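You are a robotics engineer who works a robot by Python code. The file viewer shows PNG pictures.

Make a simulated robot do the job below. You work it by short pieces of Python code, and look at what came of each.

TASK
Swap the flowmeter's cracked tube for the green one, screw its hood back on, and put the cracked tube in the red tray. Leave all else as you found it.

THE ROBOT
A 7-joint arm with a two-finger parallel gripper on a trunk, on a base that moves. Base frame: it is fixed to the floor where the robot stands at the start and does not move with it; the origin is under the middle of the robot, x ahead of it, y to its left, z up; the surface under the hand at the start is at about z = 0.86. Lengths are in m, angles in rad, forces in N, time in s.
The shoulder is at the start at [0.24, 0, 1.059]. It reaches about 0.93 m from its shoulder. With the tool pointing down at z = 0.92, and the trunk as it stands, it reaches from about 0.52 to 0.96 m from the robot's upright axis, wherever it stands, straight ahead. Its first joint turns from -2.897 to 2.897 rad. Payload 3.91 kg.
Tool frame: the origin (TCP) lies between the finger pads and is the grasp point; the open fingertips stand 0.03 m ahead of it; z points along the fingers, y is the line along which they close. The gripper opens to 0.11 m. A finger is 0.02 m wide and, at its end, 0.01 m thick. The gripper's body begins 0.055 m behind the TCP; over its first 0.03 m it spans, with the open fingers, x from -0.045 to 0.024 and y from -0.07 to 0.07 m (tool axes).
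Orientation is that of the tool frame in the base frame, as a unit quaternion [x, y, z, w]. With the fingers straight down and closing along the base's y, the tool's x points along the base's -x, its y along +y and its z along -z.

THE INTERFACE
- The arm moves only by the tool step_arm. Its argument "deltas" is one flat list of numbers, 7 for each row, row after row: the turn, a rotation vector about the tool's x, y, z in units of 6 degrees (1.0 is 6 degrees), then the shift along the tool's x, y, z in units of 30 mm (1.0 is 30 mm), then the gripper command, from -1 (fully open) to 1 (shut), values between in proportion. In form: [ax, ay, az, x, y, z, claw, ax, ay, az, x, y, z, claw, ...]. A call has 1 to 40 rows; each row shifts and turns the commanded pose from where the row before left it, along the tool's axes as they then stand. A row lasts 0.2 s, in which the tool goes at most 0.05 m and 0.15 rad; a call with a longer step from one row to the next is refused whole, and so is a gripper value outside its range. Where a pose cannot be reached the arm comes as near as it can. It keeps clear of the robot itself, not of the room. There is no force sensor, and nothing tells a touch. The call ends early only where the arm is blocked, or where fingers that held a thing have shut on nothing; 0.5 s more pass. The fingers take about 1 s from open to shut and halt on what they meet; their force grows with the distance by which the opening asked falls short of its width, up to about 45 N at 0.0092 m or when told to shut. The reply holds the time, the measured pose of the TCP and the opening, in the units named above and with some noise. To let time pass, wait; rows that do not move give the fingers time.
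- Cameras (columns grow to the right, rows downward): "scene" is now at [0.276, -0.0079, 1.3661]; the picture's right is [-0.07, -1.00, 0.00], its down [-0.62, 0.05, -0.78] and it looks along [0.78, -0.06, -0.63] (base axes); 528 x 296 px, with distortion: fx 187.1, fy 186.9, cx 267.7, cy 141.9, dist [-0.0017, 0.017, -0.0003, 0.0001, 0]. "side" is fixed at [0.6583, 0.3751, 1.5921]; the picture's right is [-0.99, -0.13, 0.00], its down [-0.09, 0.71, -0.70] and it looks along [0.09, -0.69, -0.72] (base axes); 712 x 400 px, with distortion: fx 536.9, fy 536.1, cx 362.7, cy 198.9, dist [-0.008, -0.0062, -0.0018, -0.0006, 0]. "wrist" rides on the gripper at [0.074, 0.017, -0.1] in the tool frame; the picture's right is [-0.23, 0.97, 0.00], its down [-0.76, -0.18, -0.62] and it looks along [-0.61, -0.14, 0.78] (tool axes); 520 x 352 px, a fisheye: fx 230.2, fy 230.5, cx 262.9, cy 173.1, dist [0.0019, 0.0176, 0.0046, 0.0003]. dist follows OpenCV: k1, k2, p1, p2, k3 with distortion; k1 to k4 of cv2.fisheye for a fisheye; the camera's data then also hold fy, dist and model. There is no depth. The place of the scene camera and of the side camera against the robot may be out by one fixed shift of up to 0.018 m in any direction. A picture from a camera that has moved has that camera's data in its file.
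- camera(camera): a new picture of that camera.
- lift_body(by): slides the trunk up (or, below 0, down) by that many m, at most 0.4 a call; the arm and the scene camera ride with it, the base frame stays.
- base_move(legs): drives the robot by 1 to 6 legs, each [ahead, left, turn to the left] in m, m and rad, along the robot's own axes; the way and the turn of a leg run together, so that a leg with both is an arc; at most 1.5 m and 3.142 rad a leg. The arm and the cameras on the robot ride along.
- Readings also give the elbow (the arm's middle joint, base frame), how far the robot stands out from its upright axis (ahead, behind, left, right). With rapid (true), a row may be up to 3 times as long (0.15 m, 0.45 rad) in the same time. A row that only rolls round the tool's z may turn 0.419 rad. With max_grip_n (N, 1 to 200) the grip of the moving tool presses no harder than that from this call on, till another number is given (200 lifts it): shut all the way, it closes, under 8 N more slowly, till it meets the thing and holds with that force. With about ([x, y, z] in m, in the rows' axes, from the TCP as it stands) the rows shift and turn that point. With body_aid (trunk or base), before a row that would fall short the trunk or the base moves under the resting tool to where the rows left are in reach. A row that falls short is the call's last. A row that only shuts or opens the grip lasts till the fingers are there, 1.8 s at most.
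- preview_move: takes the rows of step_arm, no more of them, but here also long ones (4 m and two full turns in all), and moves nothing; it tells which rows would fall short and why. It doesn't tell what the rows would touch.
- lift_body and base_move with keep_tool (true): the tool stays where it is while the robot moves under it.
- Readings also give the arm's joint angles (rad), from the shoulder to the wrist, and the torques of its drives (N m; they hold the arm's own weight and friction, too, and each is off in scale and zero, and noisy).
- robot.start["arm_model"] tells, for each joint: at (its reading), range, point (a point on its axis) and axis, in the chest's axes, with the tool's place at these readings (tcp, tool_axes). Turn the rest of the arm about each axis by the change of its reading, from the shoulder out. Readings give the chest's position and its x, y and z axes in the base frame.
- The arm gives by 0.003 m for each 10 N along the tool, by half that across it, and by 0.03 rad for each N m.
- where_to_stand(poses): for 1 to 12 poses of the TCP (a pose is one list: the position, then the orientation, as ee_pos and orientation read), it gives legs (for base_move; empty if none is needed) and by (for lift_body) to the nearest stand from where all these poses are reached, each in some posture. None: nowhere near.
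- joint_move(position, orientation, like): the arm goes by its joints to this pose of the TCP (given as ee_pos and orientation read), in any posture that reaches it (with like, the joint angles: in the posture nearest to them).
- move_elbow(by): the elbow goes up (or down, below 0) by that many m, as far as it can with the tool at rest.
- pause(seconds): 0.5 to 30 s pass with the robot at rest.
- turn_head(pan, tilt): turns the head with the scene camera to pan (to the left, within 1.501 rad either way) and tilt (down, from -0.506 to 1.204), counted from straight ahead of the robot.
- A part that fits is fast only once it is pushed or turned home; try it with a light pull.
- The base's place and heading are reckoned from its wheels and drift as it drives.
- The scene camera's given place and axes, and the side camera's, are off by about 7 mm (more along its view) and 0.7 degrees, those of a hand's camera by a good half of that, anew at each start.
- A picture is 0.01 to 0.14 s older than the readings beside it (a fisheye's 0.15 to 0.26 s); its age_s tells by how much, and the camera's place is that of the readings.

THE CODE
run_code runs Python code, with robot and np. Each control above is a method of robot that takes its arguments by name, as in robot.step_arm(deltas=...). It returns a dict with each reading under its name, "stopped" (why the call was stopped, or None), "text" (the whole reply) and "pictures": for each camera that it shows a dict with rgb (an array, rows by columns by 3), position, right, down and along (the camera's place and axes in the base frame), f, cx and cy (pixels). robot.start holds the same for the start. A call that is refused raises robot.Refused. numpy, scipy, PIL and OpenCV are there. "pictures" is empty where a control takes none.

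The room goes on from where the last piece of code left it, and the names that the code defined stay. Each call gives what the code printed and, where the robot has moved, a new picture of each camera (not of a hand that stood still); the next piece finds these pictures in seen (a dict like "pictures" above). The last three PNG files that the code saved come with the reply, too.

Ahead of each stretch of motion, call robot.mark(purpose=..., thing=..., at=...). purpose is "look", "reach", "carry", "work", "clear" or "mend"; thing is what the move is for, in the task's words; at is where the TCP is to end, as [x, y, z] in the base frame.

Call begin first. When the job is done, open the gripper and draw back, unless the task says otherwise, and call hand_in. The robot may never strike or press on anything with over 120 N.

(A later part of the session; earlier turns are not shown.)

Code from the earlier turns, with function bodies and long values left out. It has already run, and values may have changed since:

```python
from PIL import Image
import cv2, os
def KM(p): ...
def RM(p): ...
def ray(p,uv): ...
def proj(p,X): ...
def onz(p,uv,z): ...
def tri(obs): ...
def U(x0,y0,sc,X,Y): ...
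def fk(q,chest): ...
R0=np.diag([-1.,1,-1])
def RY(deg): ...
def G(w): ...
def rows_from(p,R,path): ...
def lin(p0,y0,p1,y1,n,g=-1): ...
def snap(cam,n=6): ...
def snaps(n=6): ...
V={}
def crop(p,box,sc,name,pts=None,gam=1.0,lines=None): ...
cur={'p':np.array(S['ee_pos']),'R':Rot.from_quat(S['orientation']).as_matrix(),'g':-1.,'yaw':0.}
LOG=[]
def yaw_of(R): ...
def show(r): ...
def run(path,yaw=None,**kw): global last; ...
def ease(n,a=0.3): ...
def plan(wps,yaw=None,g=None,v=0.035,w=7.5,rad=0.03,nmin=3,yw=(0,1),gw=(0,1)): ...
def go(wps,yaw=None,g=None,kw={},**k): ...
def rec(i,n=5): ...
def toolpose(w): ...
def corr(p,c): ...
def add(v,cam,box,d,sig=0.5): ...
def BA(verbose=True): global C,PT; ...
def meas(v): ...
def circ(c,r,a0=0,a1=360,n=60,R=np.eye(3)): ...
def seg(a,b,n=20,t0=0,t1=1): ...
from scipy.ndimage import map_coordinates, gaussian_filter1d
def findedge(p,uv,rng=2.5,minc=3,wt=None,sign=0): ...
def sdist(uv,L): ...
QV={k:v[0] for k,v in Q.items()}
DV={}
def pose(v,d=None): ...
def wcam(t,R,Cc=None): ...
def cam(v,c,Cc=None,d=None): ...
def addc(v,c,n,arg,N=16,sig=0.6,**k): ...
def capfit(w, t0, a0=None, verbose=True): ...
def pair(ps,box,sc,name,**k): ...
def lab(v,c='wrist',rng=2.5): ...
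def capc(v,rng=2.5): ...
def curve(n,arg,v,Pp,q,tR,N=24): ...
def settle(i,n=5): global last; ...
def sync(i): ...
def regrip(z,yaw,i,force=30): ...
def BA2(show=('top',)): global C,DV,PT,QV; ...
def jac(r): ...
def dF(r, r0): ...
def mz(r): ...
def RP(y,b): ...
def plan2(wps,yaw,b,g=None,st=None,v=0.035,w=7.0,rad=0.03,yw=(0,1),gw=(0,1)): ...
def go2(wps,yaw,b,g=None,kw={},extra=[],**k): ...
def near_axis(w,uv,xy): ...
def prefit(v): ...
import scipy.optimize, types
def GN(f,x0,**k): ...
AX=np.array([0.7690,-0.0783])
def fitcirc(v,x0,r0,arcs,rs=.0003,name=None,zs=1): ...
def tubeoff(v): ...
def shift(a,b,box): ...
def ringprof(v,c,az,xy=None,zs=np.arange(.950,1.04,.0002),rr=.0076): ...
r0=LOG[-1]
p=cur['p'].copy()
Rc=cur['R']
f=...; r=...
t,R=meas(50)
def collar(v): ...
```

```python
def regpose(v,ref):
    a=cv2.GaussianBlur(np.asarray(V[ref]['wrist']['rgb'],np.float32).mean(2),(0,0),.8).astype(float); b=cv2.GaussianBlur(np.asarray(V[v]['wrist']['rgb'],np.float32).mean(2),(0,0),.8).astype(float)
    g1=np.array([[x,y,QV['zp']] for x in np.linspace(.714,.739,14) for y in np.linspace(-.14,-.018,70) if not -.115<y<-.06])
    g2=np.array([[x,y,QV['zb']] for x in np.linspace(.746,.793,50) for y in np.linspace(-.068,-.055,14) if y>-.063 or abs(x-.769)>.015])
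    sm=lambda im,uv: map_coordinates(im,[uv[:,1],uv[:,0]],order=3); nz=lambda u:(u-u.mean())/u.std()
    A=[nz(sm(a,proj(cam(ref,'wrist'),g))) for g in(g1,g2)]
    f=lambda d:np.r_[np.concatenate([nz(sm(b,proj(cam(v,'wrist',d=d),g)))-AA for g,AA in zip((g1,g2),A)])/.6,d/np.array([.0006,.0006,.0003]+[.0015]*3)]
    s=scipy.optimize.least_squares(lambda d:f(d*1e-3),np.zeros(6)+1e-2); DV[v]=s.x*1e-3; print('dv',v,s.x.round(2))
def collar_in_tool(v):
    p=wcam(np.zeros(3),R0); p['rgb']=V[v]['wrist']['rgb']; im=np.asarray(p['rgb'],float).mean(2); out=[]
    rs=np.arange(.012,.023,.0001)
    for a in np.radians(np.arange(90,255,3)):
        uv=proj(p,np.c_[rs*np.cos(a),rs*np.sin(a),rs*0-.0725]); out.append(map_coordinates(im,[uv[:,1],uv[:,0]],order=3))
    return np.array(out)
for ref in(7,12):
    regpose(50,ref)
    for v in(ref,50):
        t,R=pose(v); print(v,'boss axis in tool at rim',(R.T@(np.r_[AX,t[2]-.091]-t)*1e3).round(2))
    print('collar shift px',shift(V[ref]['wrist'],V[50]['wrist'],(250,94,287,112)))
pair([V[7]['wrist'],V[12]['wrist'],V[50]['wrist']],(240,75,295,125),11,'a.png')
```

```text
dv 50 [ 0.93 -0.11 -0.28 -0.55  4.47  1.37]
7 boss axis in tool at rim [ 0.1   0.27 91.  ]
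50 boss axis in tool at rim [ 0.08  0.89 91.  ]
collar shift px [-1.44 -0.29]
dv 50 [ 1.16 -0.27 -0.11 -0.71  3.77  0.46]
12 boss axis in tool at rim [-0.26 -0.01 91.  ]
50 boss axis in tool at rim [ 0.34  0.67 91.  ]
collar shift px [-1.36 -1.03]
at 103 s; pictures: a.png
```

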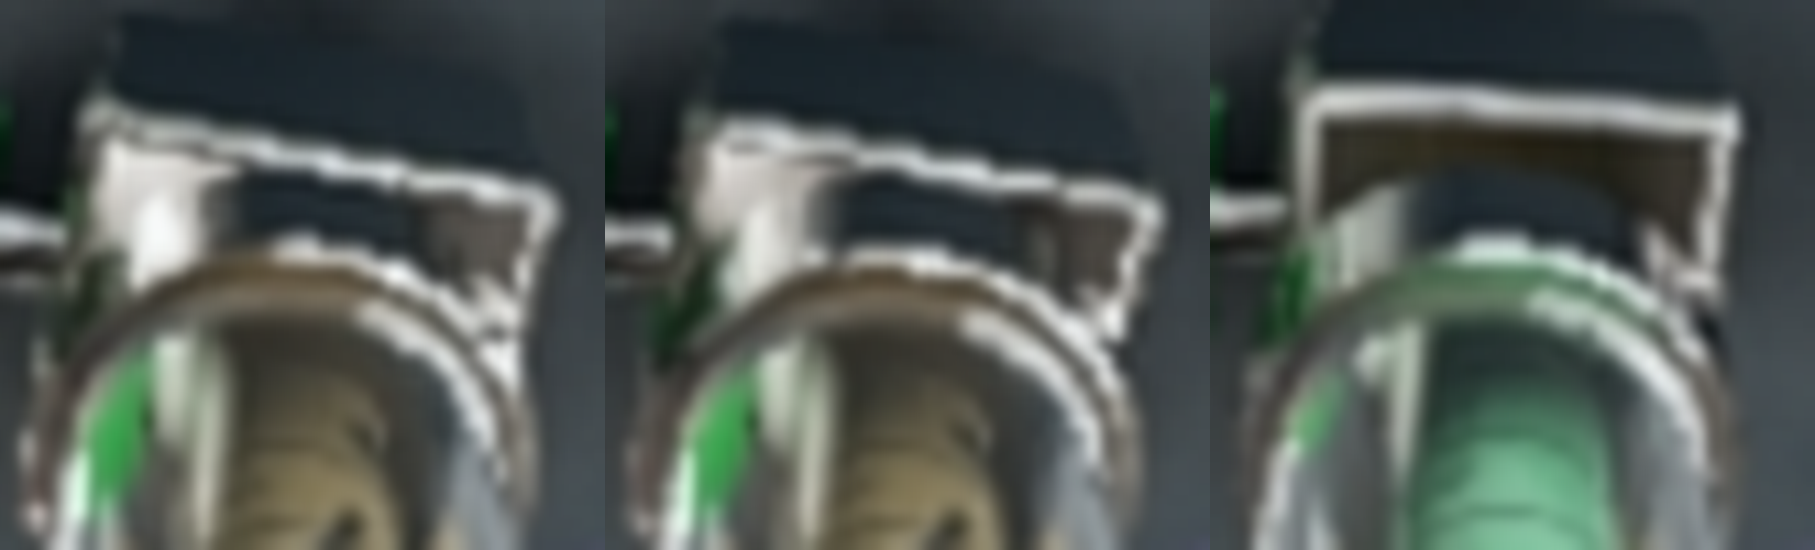

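```python
p=p+[0.0009,0.0003,0]
robot.mark(purpose='mend',thing="flowmeter's hood",at=[*AX,1.035])
r=run([(np.r_[p[:2],z],Rc,1.) for z in(1.039,1.039,1.037,1.035)]); f=dF(r,r0); print('   ',mz(r),f)
if f[2]>-3.5:
    robot.mark(purpose='carry',thing="flowmeter's hood",at=[*AX,1.025])
    r=run([(np.r_[p[:2],z],Rc,1.) for z in(1.031,1.026,1.0235)]); f=dF(r,r0); print('   ',mz(r),f)
rec(51,5); print(meas(51)[0])
pair([V[4]['side'],V[18]['side'],V[51]['side']],(305,260,375,330),8,'b.png',gam=.8); collar(51)
```

```text
t 103.8 stop None pos [0.7699, -0.0781, 1.0358] err mm [ 0.  -0.1  0.8] yaw -72.18 zaxis [-0.0068 -0.0025 -1.    ] w 0.0322
  q [-0.679, 1.99, 1.527, 1.541, 1.147, 1.623, -2.763] tau [0.28, 15.79, -7.62, -2.38, 0.1, 0.01, -0.18] chest [0.1389, 0.0007, 1.058] base [-0.0017, 0.0011, -0.003]
    [ 0.7692 -0.078   1.0349] [-1.66  0.14 -1.85 -0.16 -0.46  0.11]
t 104.7 stop None pos [0.7687, -0.0785, 1.025] err mm [-1.2 -0.5  1.5] yaw -72.34 zaxis [ 0.002 -0.004 -1.   ] w 0.0322
  q [-0.682, 1.979, 1.539, 1.559, 1.161, 1.602, -2.772] tau [0.78, 15.09, -7.07, -2.44, 0.09, 0.17, -0.08] chest [0.1384, 0.0008, 1.0581] base [-0.0018, 0.0011, -0.003]
    [ 0.7684 -0.0784  1.0241] [-0.32 -0.35 -2.81  0.03 -0.1   0.01]
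[ 0.7685 -0.0785  1.0247]
at 105 s; pictures: scene, wrist, side, b.png, a.png
```

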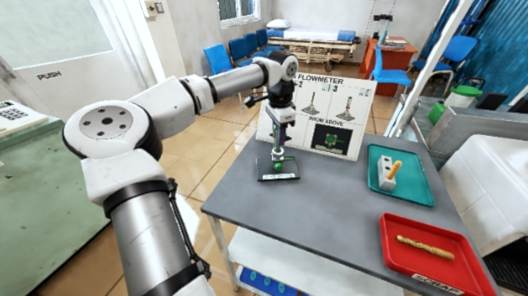

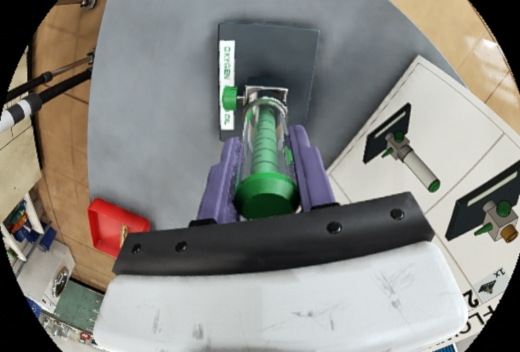

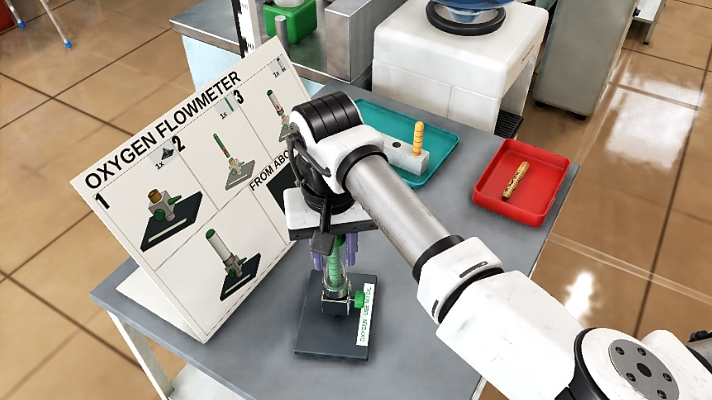

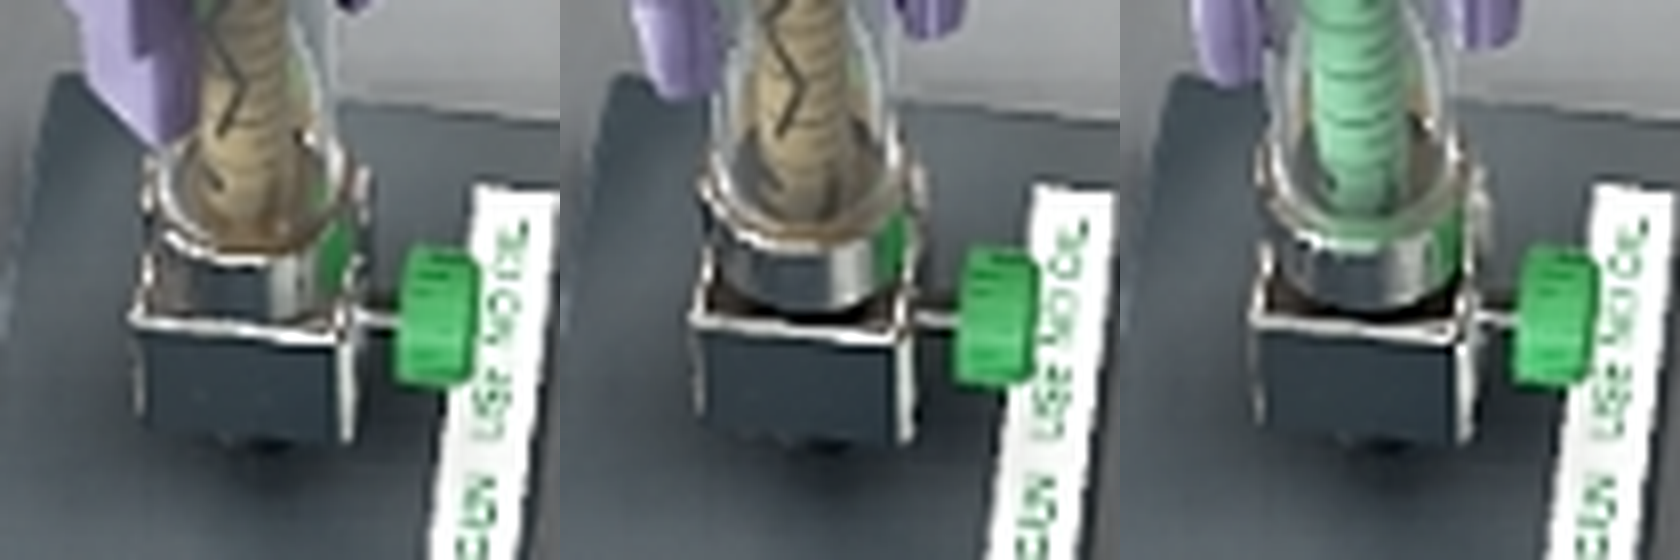

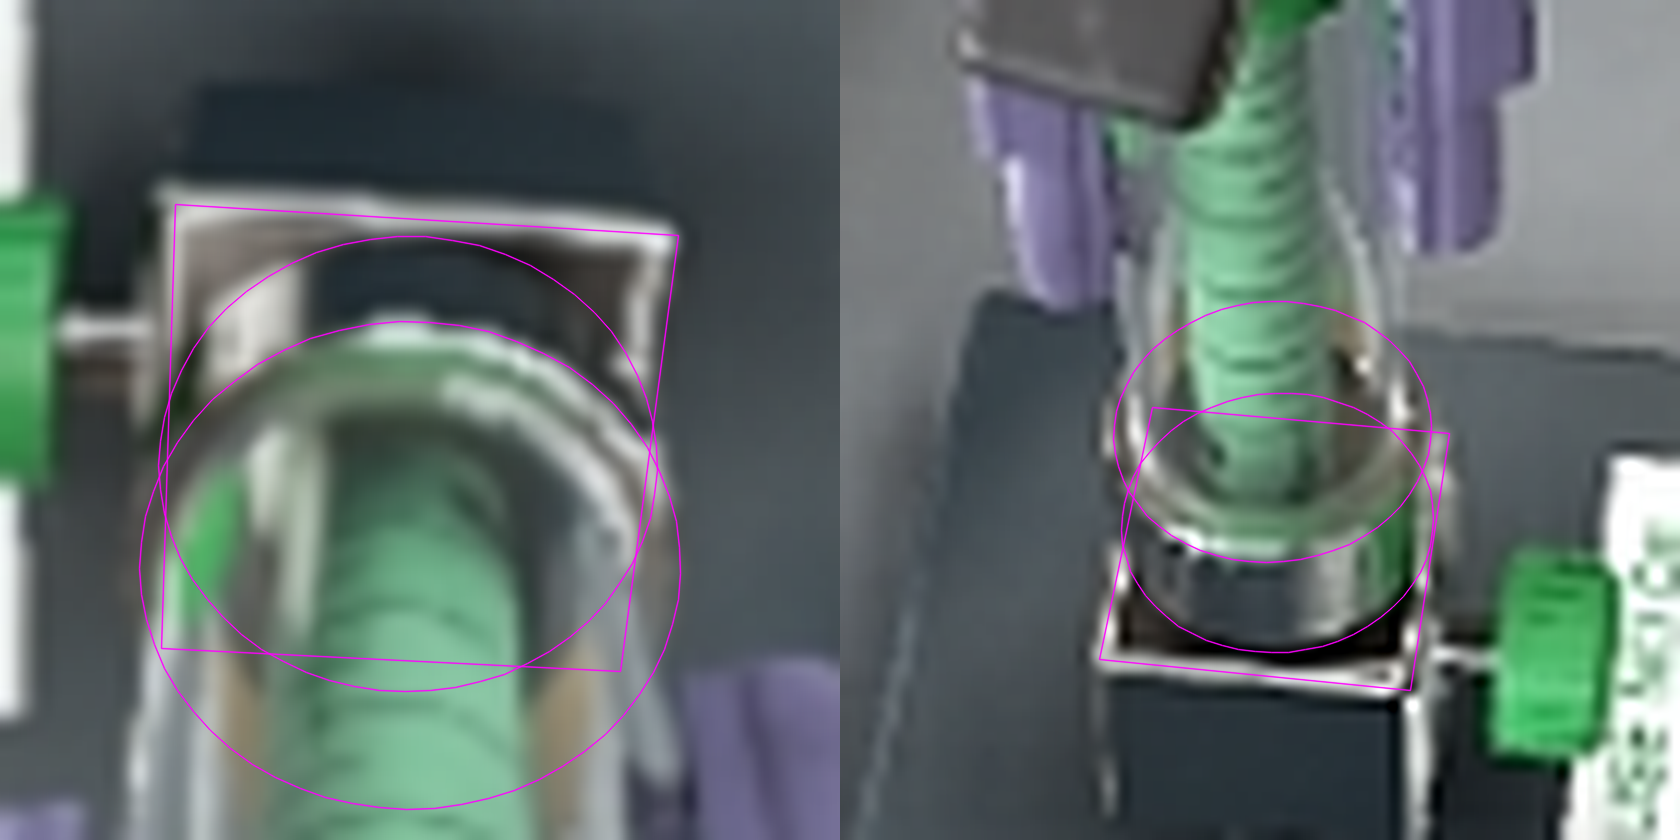

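```python
robot.mark(purpose='work',thing="flowmeter's hood",at=[*AX,1.0233])
path,yw=plan([np.r_[p[:2],1.022]],yaw=-42,w=20)
path=[(a-[0,0,.001],b,c) for a,b,c in path]
print(robot.preview_move(deltas=rows_from(cur['p'],cur['R'],path))['text'])
r=run(path,yw); rfree=V[14]['r']; print(mz(r),dF(r,rfree))
rec(52,4); print(meas(52)[0])
r=run([(np.r_[p[:2],1.0255],cur['R'],1.)]*2); print(mz(r),dF(r,rfree))
rec(53,4); print(meas(53)[0]); capfit(V[53]['wrist'],[0,0,-.0315])
pair([V[4]['side'],V[15]['side'],V[53]['side']],(305,260,375,330),8,'b.png',gam=.8)
```

```text
every row is in reach
t 108.8 stop None pos [0.7693, -0.0775, 1.0248] err mm [-0.6  0.5  3.8] yaw -41.84 zaxis [ 0.0012 -0.0026 -1.    ] w 0.0322
  q [-0.654, 1.773, 1.337, 1.56, 1.365, 1.799, 2.916] tau [0.4, 14.07, -5.88, -1.3, 0.66, 0.14, -0.12] chest [0.1384, 0.0006, 1.0578] base [-0.0017, 0.0011, -0.003]
[ 0.7687 -0.0778  1.0237] [ 3.42  0.81 -5.12  0.15  0.21 -0.03]
[ 0.7686 -0.0782  1.0236]
t 109.2 stop None pos [0.7694, -0.0775, 1.0249] err mm [-0.5  0.5 -0.6] yaw -41.84 zaxis [ 0.0019 -0.0007 -1.    ] w 0.0322
  q [-0.656, 1.773, 1.337, 1.562, 1.365, 1.799, 2.918] tau [-0.49, 17.56, -8.49, -1.89, 0.86, -0.19, -0.12] chest [0.1389, 0.0006, 1.0575] base [-0.0017, 0.0011, -0.003]
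[ 0.7689 -0.0775  1.0235] [ 3.63  1.75  1.76 -0.11 -0.09 -0.03]
[ 0.7688 -0.078   1.0235]
cap in tool mm [ -0.06   0.17 -31.62] rms 0.96
at 109 s; pictures: scene, wrist, side, b.png
```

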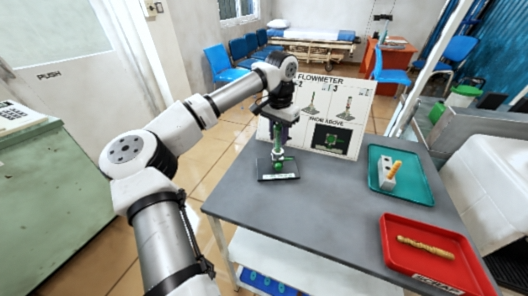

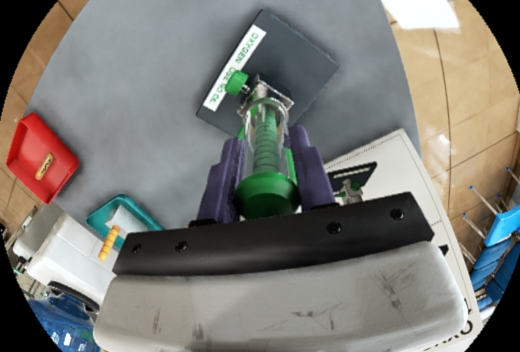

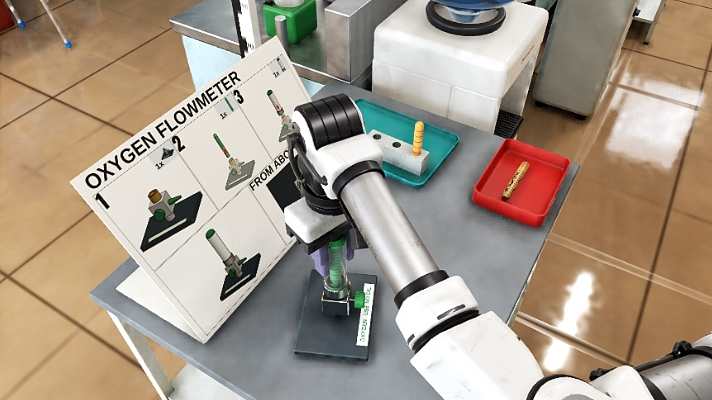

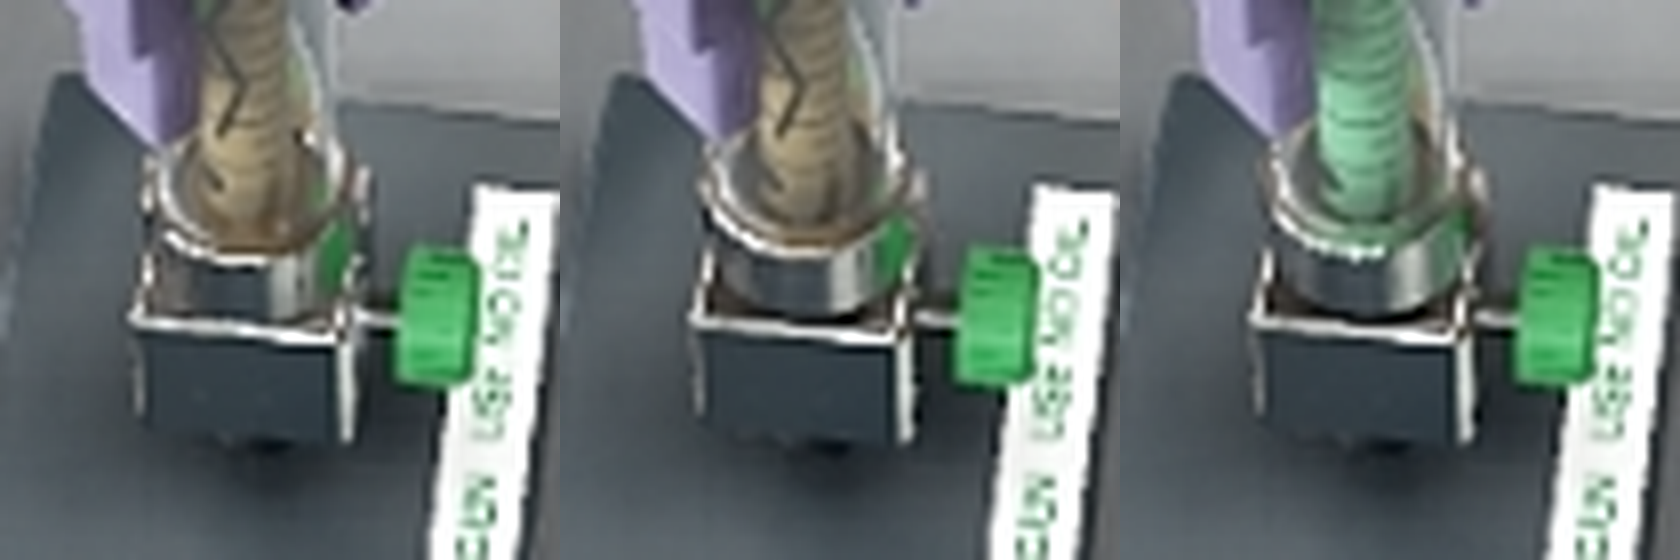

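```python
def stand(v): return shift(V[0]['side'],V[v]['side'],(354,322,372,350)),shift(V[0]['side'],V[v]['side'],(288,338,308,360))
r=regrip(1.0238,292,54)
if r:
    r=go([cur['p']+[0,0,-0.002]],yaw=-42,w=20); print(mz(r),dF(r,rfree))
    rec(56,4); print(meas(56)[0],'stand',stand(56))
    pair([V[4]['side'],V[10]['side'],V[56]['side']],(305,260,375,330),8,'b.png',gam=.8)
```

```text
t 109.9 stop None pos [0.7703, -0.0778, 1.0242] err mm [0.4 0.2 0.4] yaw -42.45 zaxis [ 0.0019 -0.0007 -1.    ] w 0.0462
  q [-0.654, 1.773, 1.337, 1.559, 1.367, 1.801, 2.93] tau [1.02, 17.04, -7.88, -1.12, -0.04, 0.16, -0.07] chest [0.1391, 0.0008, 1.0577] base [-0.0016, 0.0011, -0.003]
t 114.2 stop None pos [0.7686, -0.0777, 1.0234] err mm [-1.3  0.3 -0.4] yaw -68.08 zaxis [-0.0011 -0.0017 -1.    ] w 0.0462
  q [-0.684, 1.969, 1.529, 1.559, 1.171, 1.614, -2.845] tau [0.51, 16.59, -7.65, -2.27, -0.02, 0.02, -0.16] chest [0.1389, 0.0007, 1.0576] base [-0.0017, 0.0011, -0.003]
  meas [ 0.7688 -0.0772  1.0232]
t 115.2 stop None pos [0.77, -0.0792, 1.0242] err mm [ 1.  -0.9  0.4] yaw -68.08 zaxis [ 0.0005 -0.0028 -1.    ] w 0.0324
  q [-0.682, 1.969, 1.529, 1.559, 1.171, 1.613, -2.847] tau [0.58, 16.21, -7.64, -3.22, 0.3, -0.1, -0.1] chest [0.1388, 0.0007, 1.0576] base [-0.0017, 0.0011, -0.003]
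  meas [ 0.7694 -0.0785  1.0238]
cap in tool mm [ -0.41  -0.81 -30.67] rms 0.58
t 119.6 stop None pos [0.7693, -0.0789, 1.0223] err mm [ 0.3 -0.6  0.5] yaw -41.94 zaxis [ 0.0019 -0.0007 -1.    ] w 0.0321
  q [-0.651, 1.761, 1.328, 1.56, 1.375, 1.81, 2.918] tau [0.94, 16.64, -8.63, -1.95, 0.63, -0.42, -0.07] chest [0.1393, 0.0002, 1.0592] base [-0.0017, 0.0011, -0.003]
[ 0.7691 -0.0787  1.0226] [ 5.3  -0.54  1.58 -0.01  0.28 -0.08]
[ 0.7687 -0.0787  1.023 ] stand (array([-0.06, -0.04]), array([0.13, 0.31]))
at 120 s; pictures: scene, wrist, side, b.png
```

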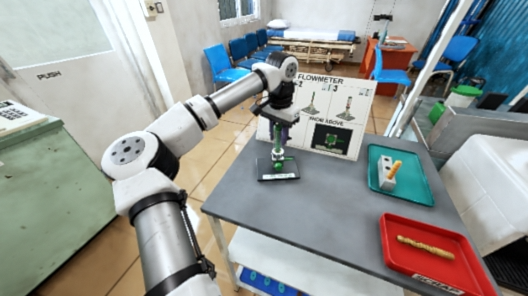

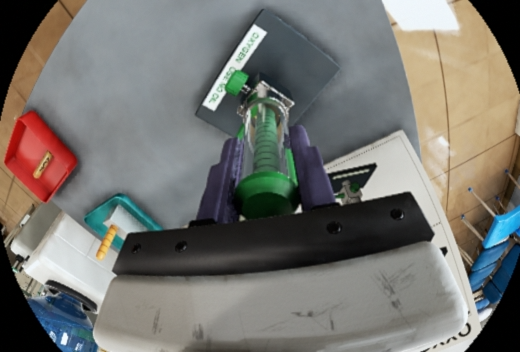

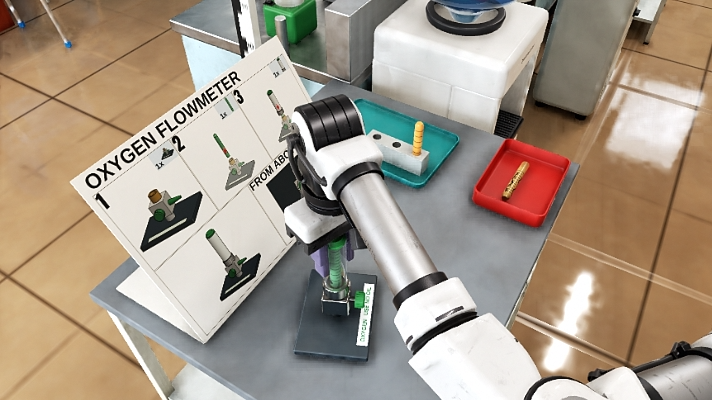

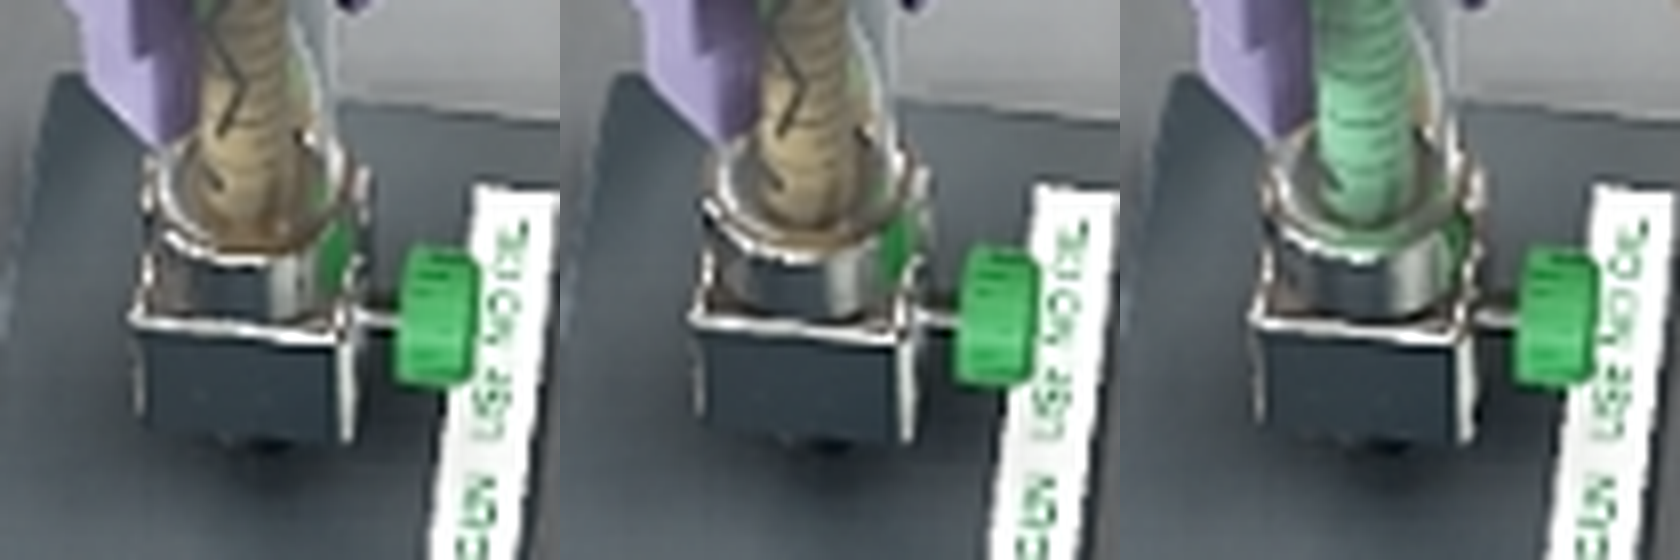

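```python
def caph(v,arc=(95,160)):
    w=cam(v,'side'); im=np.asarray(w['rgb'],float); zs=np.arange(1.032,1.052,.0001); o=0
    for a in np.radians(np.arange(*arc,4)):
        uv=proj(w,np.c_[AX[0]+.0164*np.cos(a)+0*zs,AX[1]+.0164*np.sin(a)+0*zs,zs]); o=o+map_coordinates(im[...,0],[uv[:,1],uv[:,0]],order=3)
    g=gaussian_filter1d(o,10,order=1); return round(zs[np.argmin(g)],4)
print({v:caph(v) for v in(0,3,4,9,10,14,15,19,20,52,53,56)})
r=regrip(1.0226,292,57)
if r:
    r=go([cur['p']+[0,0,-0.0022]],yaw=20,w=20); print(mz(r))
    rec(59,4); print(meas(59)[0],'stand',stand(59))
    for y in(-12,-42):
        if last['joint torques'][6]>0.12: break
        r=go([cur['p']+[0,0,-0.0001]],yaw=y,w=20); rec(60,4); print(meas(60)[0],'stand',stand(60),caph(60))
    pair([V[4]['side'],V[56]['side'],V[60 if 60 in V else 59]['side']],(305,260,375,330),8,'b.png',gam=.8)
```

```text
{0: np.float64(1.0431), 3: np.float64(1.0433), 4: np.float64(1.0447), 9: np.float64(1.0477), 10: np.float64(1.0476), 14: np.float64(1.0453), 15: np.float64(1.0454), 19: np.float64(1.0481), 20: np.float64(1.0501), 52: np.float64(1.0495), 53: np.float64(1.0461), 56: np.float64(1.0479)}
t 120.3 stop None pos [0.771, -0.0791, 1.0237] err mm [ 2.  -0.8  1.1] yaw -42.20 zaxis [ 0.0019 -0.0007 -1.    ] w 0.0463
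  q [-0.649, 1.763, 1.326, 1.555, 1.375, 1.812, 2.923] tau [1.1, 17.59, -7.81, -1.1, -0.01, 0.19, -0.18] chest [0.1396, 0.0002, 1.0592] base [-0.0016, 0.0011, -0.003]
t 124.3 stop None pos [0.7699, -0.0797, 1.0241] err mm [ 0.9 -1.4  1.5] yaw -67.57 zaxis [-0.0017  0.0011 -1.    ] w 0.0463
  q [-0.679, 2.004, 1.569, 1.559, 1.14, 1.58, -2.841] tau [0.74, 16.26, -7.21, -2.86, 0.01, 0.05, -0.12] chest [0.1395, 0.0012, 1.0596] base [-0.0017, 0.0011, -0.003]
  meas [ 0.7698 -0.079   1.0238]
t 125.6 stop None pos [0.7687, -0.0783, 1.0219] err mm [-0.3  0.  -0.7] yaw -68.24 zaxis [ 0.0011  0.0017 -1.    ] w 0.0327
  q [-0.682, 2.002, 1.567, 1.562, 1.14, 1.58, -2.833] tau [0.73, 16.48, -7.18, -2.41, 0.3, 0.27, -0.19] chest [0.1395, 0.0011, 1.0596] base [-0.0017, 0.0011, -0.003]
  meas [ 0.769  -0.0785  1.0222]
cap in tool mm [ -0.09  -0.15 -30.72] rms 0.93
t 129.4 stop None pos [0.769, -0.0788, 1.0214] err mm [ 0.  -0.5  1. ] yaw 19.34 zaxis [-0.0039 -0.0007 -1.    ] w 0.0325
  q [-0.66, 1.799, 1.37, 1.56, 1.337, 1.77, 1.857] tau [1.25, 14.39, -6.63, -0.5, -0.02, 0.27, -0.05] chest [0.1392, -0.0012, 1.058] base [-0.0017, 0.0011, -0.003]
[ 0.7689 -0.0792  1.0207]
[ 0.769  -0.0786  1.0212] stand (array([-0.06, -0.04]), array([-0.01,  0.18]))
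t 130.4 stop None pos [0.769, -0.079, 1.0213] err mm [ 0.  -0.7  1. ] yaw -12.63 zaxis [ 0.0002  0.002  -1.    ] w 0.0325
  q [-0.66, 1.801, 1.374, 1.562, 1.335, 1.766, 2.414] tau [0.66, 15.18, -7.01, -0.57, 0.02, 0.22, -0.09] chest [0.1392, 0.0003, 1.0606] base [-0.0017, 0.0011, -0.003]
[ 0.7693 -0.0792  1.022 ] stand (array([-0.06, -0.04]), array([0.19, 0.24])) 1.0432
t 131.4 stop None pos [0.7689, -0.0792, 1.0212] err mm [-0.1 -0.9  1. ] yaw -42.35 zaxis [-0.0019  0.0007 -1.    ] w 0.0325
  q [-0.653, 1.772, 1.346, 1.562, 1.367, 1.796, 2.927] tau [1.13, 14.05, -6.54, 0.19, -0.04, 0.28, -0.11] chest [0.1391, 0.0003, 1.0606] base [-0.0017, 0.0011, -0.003]
[ 0.7691 -0.079   1.0213] stand (array([-0.06, -0.03]), array([0.07, 0.27])) 1.0434
at 131 s; pictures: scene, wrist, side, b.png
```

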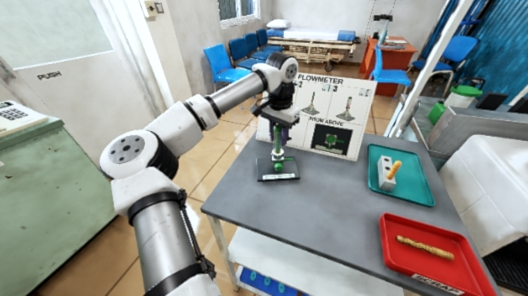

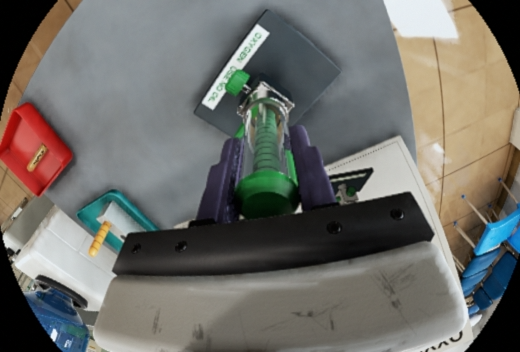

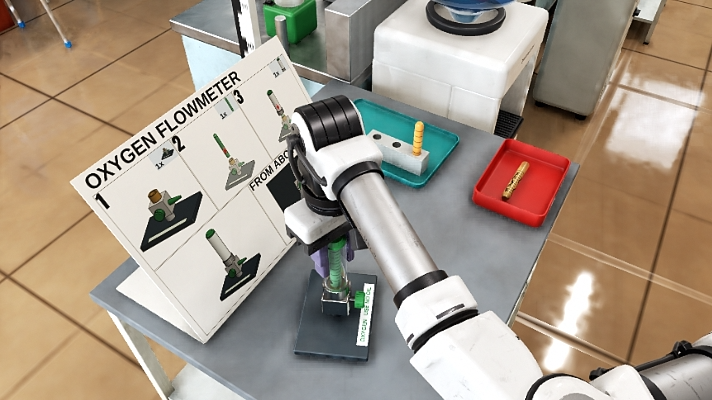

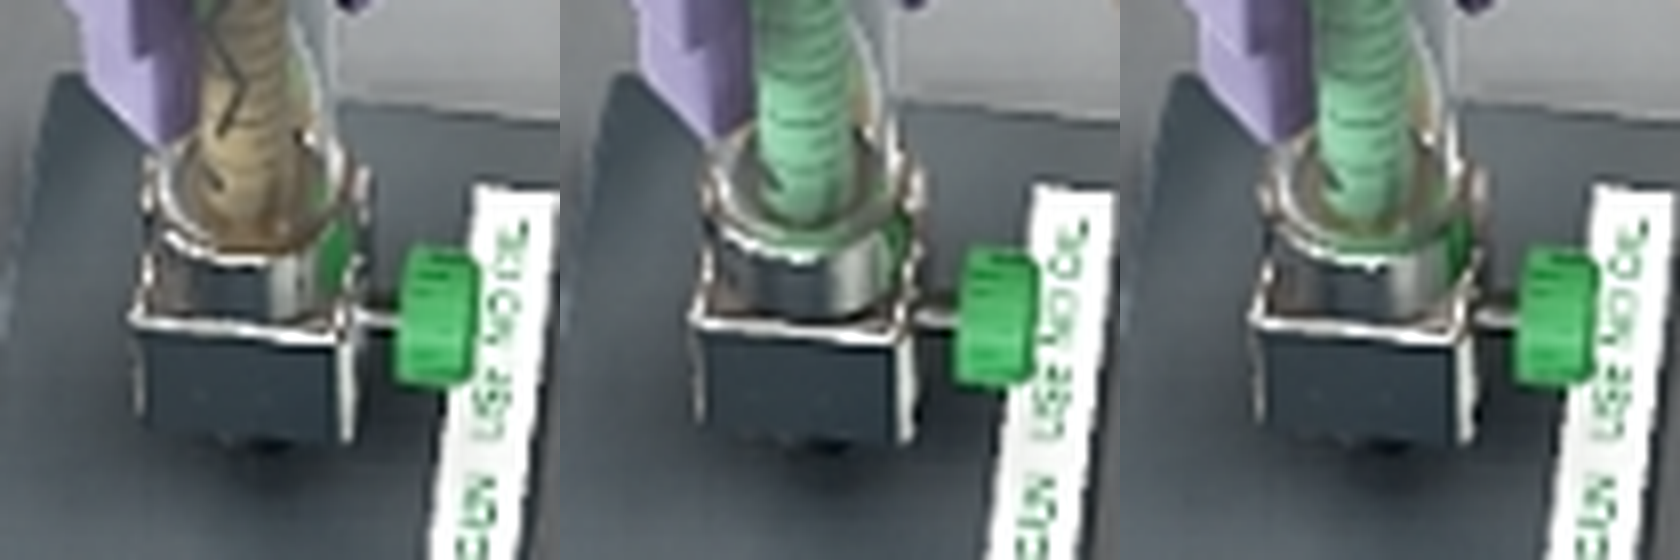

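```python
r=regrip(1.0216,140,61)
if r:
    t70=np.mean([l['joint torques'][6] for l in LOG[-3:]]); print('t7 free',t70)
    y=140; k=63
    for d in(35,20,15,12,12,12,12,12,12,12):
        y-=d
        r=run([(cur['p']+[0,0,-0.0001],RY(y+d/2),1.),(cur['p']+[0,0,-0.0002],RY(y),1.)],y); rec(k,3)
        st_=stand(k); print('>> total',998+140-y,'tau7',r['joint torques'][6],'z',meas(k)[0],'stand',st_); k+=1
        if r['joint torques'][6]>0.05 or np.abs(st_[0]).max()>.5: break
```

```text
t 132.0 stop None pos [0.7688, -0.0792, 1.0209] err mm [-0.2 -0.9 -0.7] yaw -42.56 zaxis [-0.003   0.0033 -1.    ] w 0.0464
  q [-0.654, 1.772, 1.344, 1.564, 1.367, 1.798, 2.929] tau [0.65, 16.33, -8.26, -0.53, 0.09, 0.08, -0.15] chest [0.1394, 0.0003, 1.0604] base [-0.0017, 0.0011, -0.003]
t 134.6 stop None pos [0.7691, -0.0788, 1.0209] err mm [ 0.1 -0.5 -0.7] yaw 139.61 zaxis [-0.0038  0.0014 -1.    ] w 0.0464
  q [-0.679, 1.934, 1.501, 1.56, 1.206, 1.641, -0.201] tau [0.56, 16.32, -8.26, -1.65, 0.0, 0.1, -0.12] chest [0.1399, 0.0003, 1.0579] base [-0.0017, 0.0011, -0.003]
  meas [ 0.7693 -0.0784  1.0207]
t 135.7 stop None pos [0.7687, -0.0782, 1.0216] err mm [-0.3  0.1  0. ] yaw 139.87 zaxis [ 0.0031 -0.0033 -1.    ] w 0.0327
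  q [-0.686, 1.936, 1.497, 1.569, 1.206, 1.634, -0.211] tau [-0.81, 15.76, -7.73, -2.72, 0.47, 0.26, -0.05] chest [0.1399, 0.0002, 1.0579] base [-0.0017, 0.0011, -0.003]
  meas [ 0.7689 -0.0781  1.022 ]
cap in tool mm [  0.56  -0.01 -30.26] rms 0.73
t7 free -0.10666666666666667
t 136.5 stop None pos [0.7689, -0.0781, 1.0215] err mm [-0.1  0.2  0.1] yaw 105.11 zaxis [ 0.002 -0.004 -1.   ] w 0.0327
  q [-0.681, 1.883, 1.447, 1.567, 1.257, 1.684, 0.382] tau [0.91, 16.45, -7.98, -2.09, 0.11, 0.3, -0.12] chest [0.14, 0.0003, 1.0579] base [-0.0017, 0.0011, -0.003]
>> total 1033 tau7 -0.12 z [ 0.7688 -0.0776  1.0215] stand (array([-0.06, -0.04]), array([0.05, 0.21]))
t 137.3 stop None pos [0.769, -0.0781, 1.0214] err mm [0.  0.2 0.2] yaw 85.06 zaxis [-0.0002 -0.0057 -1.    ] w 0.0327
  q [-0.675, 1.855, 1.421, 1.566, 1.281, 1.712, 0.724] tau [0.81, 16.3, -8.04, -1.75, 0.14, 0.19, -0.1] chest [0.14, 0.0003, 1.0579] base [-0.0017, 0.0011, -0.003]
>> total 1053 tau7 -0.1 z [ 0.7689 -0.0778  1.0214] stand (array([-0.06, -0.04]), array([0.01, 0.19]))
t 138.0 stop None pos [0.7691, -0.0782, 1.0213] err mm [0.1 0.1 0.3] yaw 70.62 zaxis [ 0.0007 -0.0044 -1.    ] w 0.0327
  q [-0.672, 1.838, 1.403, 1.564, 1.299, 1.73, 0.972] tau [0.78, 15.46, -7.37, -0.73, 0.13, 0.19, 0.03] chest [0.1398, 0.0003, 1.0579] base [-0.0017, 0.0011, -0.003]
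>> total 1068 tau7 0.03 z [ 0.7688 -0.078   1.0215] stand (array([-0.06, -0.04]), array([-0.02,  0.17]))
t 138.7 stop None pos [0.7691, -0.0782, 1.0213] err mm [0.1 0.1 0.5] yaw 58.82 zaxis [-0.0015 -0.0054 -1.    ] w 0.0327
  q [-0.668, 1.824, 1.391, 1.564, 1.312, 1.744, 1.175] tau [0.56, 15.32, -7.39, 0.16, -0.33, 0.75, 0.23] chest [0.14, 0.0003, 1.0579] base [-0.0017, 0.0011, -0.003]
>> total 1080 tau7 0.23 z [ 0.7688 -0.0783  1.0214] stand (array([-0.06, -0.03]), array([-0.07,  0.16]))
at 139 s; pictures: scene, wrist, side
```

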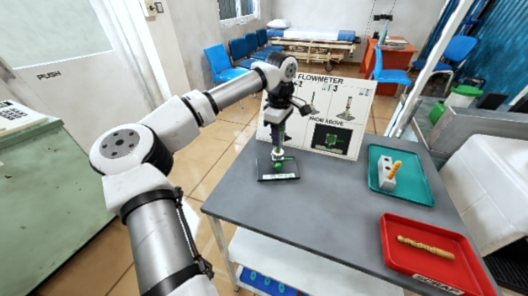

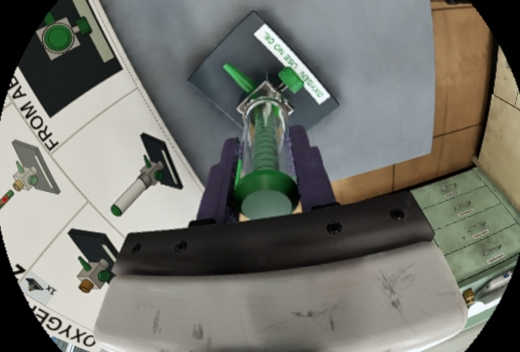

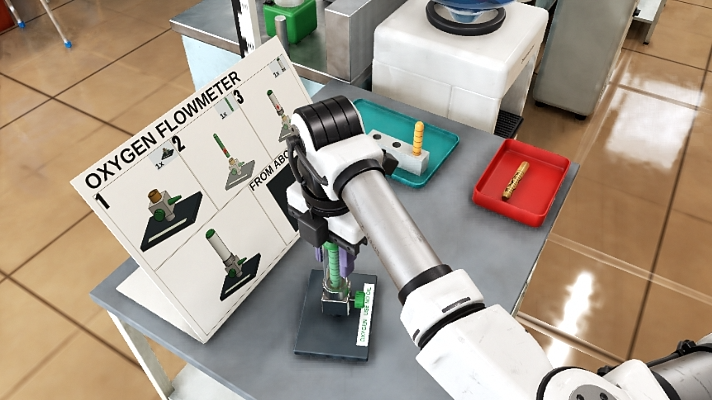

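```python
for d in(4,4):
    y-=d
    r=run([(cur['p'],RY(y),1.)],y); rec(k,3)
    st_=stand(k); print('>> total',998+140-y,'tau7',r['joint torques'][6],'yaw',yaw_of(meas(k)[1]),'cmd',y,'stand',st_); k+=1
    if r['joint torques'][6]>0.40 or np.abs(st_[0]).max()>.5: break
pair([V[66]['wrist'],V[k-1]['wrist']],(235,75,300,135),12,'a.png')
```

```text
t 139.3 stop None pos [0.7703, -0.0773, 1.0216] err mm [1.3 1.  0.8] yaw 54.92 zaxis [-0.0026 -0.0036 -1.    ] w 0.0327
  q [-0.667, 1.819, 1.388, 1.562, 1.316, 1.749, 1.243] tau [0.87, 14.9, -7.4, 0.4, -0.49, 0.61, 0.32] chest [0.1401, 0.0003, 1.0578] base [-0.0017, 0.0011, -0.003]
>> total 1084 tau7 0.32 yaw 54.878665115895025 cmd 54 stand (array([-0.05, -0.03]), array([-0.1 ,  0.06]))
t 139.9 stop None pos [0.7692, -0.0788, 1.0211] err mm [ 0.2 -0.5  0.3] yaw 50.57 zaxis [-0.0019 -0.0053 -1.    ] w 0.0322
  q [-0.665, 1.815, 1.382, 1.562, 1.319, 1.754, 1.312] tau [0.53, 16.35, -7.93, -0.28, 0.15, -0.17, 0.22] chest [0.1398, 0.0003, 1.0578] base [-0.0017, 0.0011, -0.003]
>> total 1088 tau7 0.22 yaw 50.63289918250155 cmd 50 stand (array([-0.03, -0.02]), array([0.  , 0.11]))
at 140 s; pictures: scene, wrist, side, a.png
```

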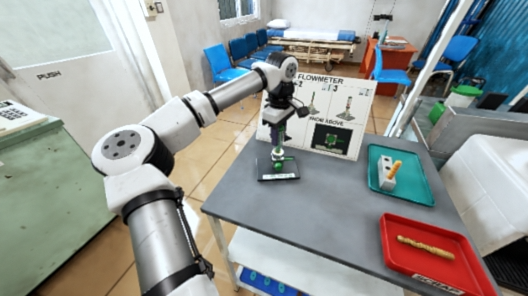

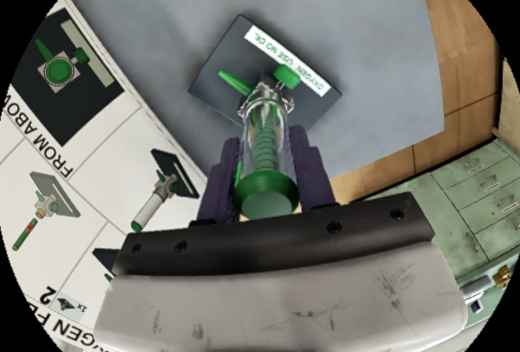

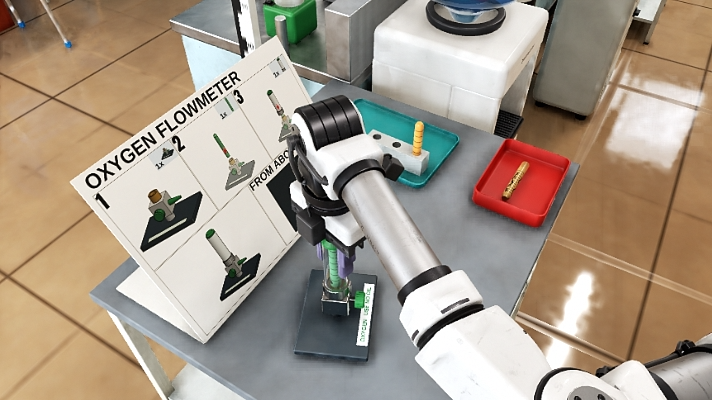

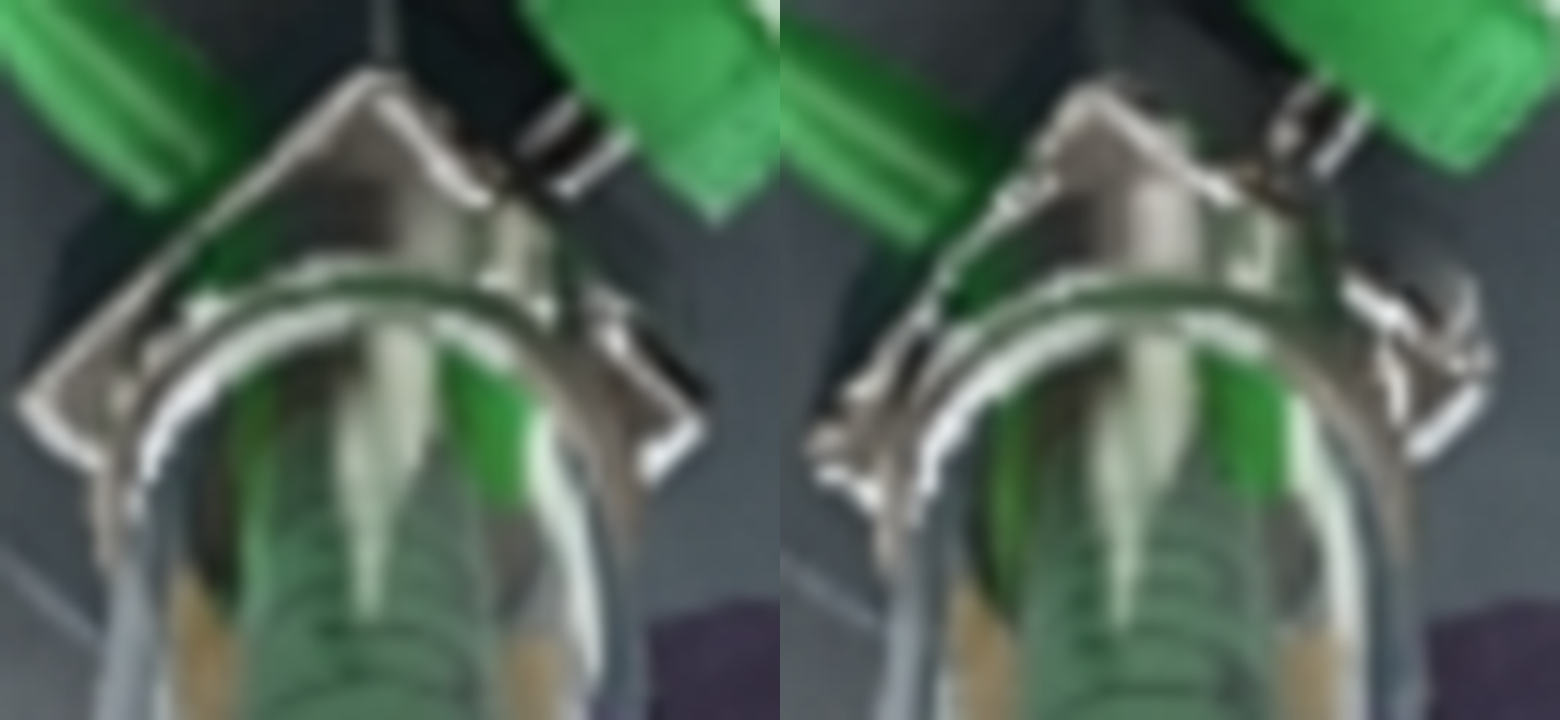

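```python
pair([V[i]['side'] for i in(64,65,66)],(320,280,354,304),16,'a.png')
pair([V[i]['side'] for i in(67,68,4)],(320,280,354,304),16,'b.png')
def patch(v):
    a=np.asarray(V[v]['side']['rgb'],float)[288:300,324:350].mean(2); return (a-a.mean())/a.std()
for a,b in((61,62),(62,63),(63,64),(64,65),(65,66),(66,67),(67,68),(3,4),(0,3),(4,5),(4,68),(4,66),(4,65)): print(a,b,np.sqrt(np.mean((patch(a)-patch(b))**2)).round(3))
```

```text
61 62 0.212
62 63 0.469
63 64 0.548
64 65 0.319
65 66 0.215
66 67 0.347
67 68 0.15
3 4 0.273
0 3 0.272
4 5 0.444
4 68 0.687
4 66 0.583
4 65 0.536
at 140 s; pictures: a.png, b.png
```

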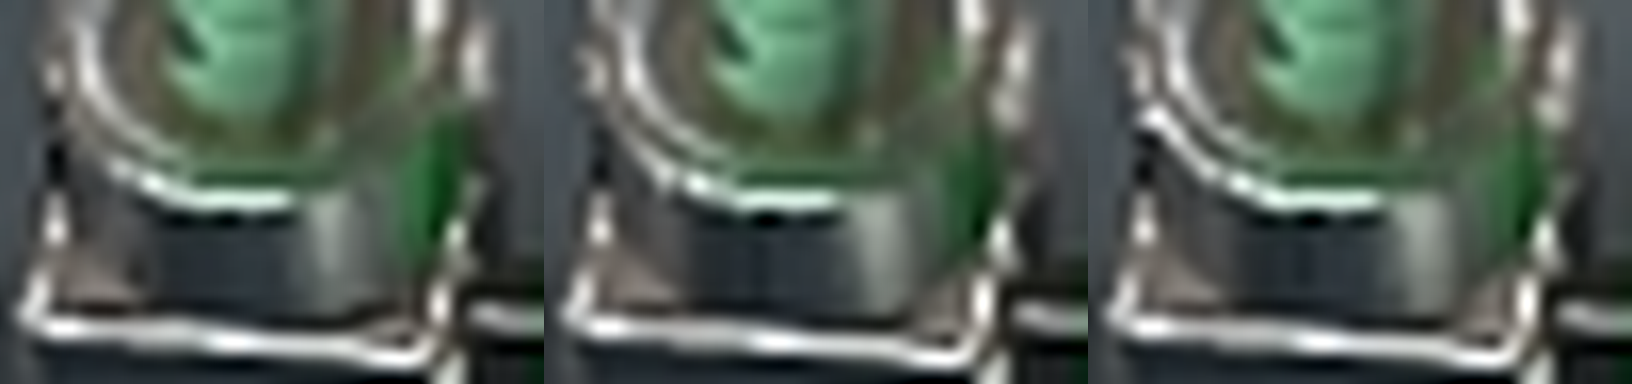

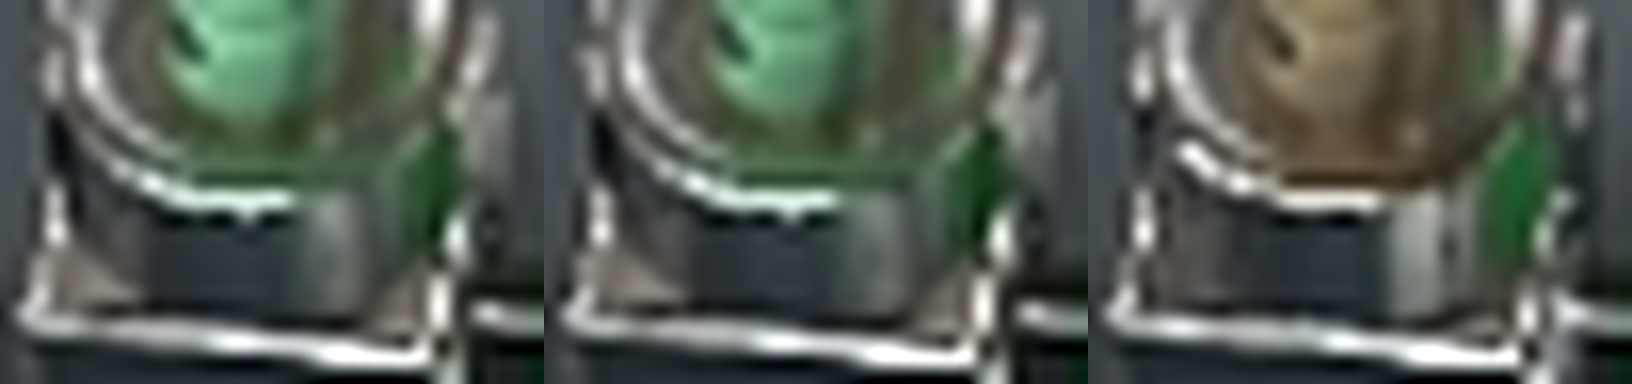

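```python
y-=6
r=run([(cur['p'],cur['R'],1.),(cur['p'],cur['R'],1.),(cur['p'],RY(y+3),1.),(cur['p'],RY(y),1.)],y,max_grip_n=45); rec(69,4)
print('tau7',r['joint torques'][6],'yaw',yaw_of(meas(69)[1]),'cmd',y,'stand',stand(69),np.sqrt(np.mean((patch(68)-patch(69))**2)).round(3))
pair([V[i]['side'] for i in(67,68,69)],(320,280,354,304),16,'b.png')
```

```text
t 141.0 stop None pos [0.7693, -0.0785, 1.0211] err mm [ 0.3 -0.2  0.3] yaw 44.92 zaxis [-0.0018 -0.0008 -1.    ] w 0.0319
  q [-0.665, 1.81, 1.377, 1.564, 1.326, 1.759, 1.412] tau [0.07, 16.38, -8.1, -0.44, 0.14, 0.5, 0.44] chest [0.14, 0.0002, 1.0578] base [-0.0017, 0.0011, -0.003]
tau7 0.44 yaw 44.919835633828136 cmd 44 stand (array([-0.03, -0.01]), array([-0.07,  0.05])) 0.088
at 141 s; pictures: scene, wrist, side, b.png
```

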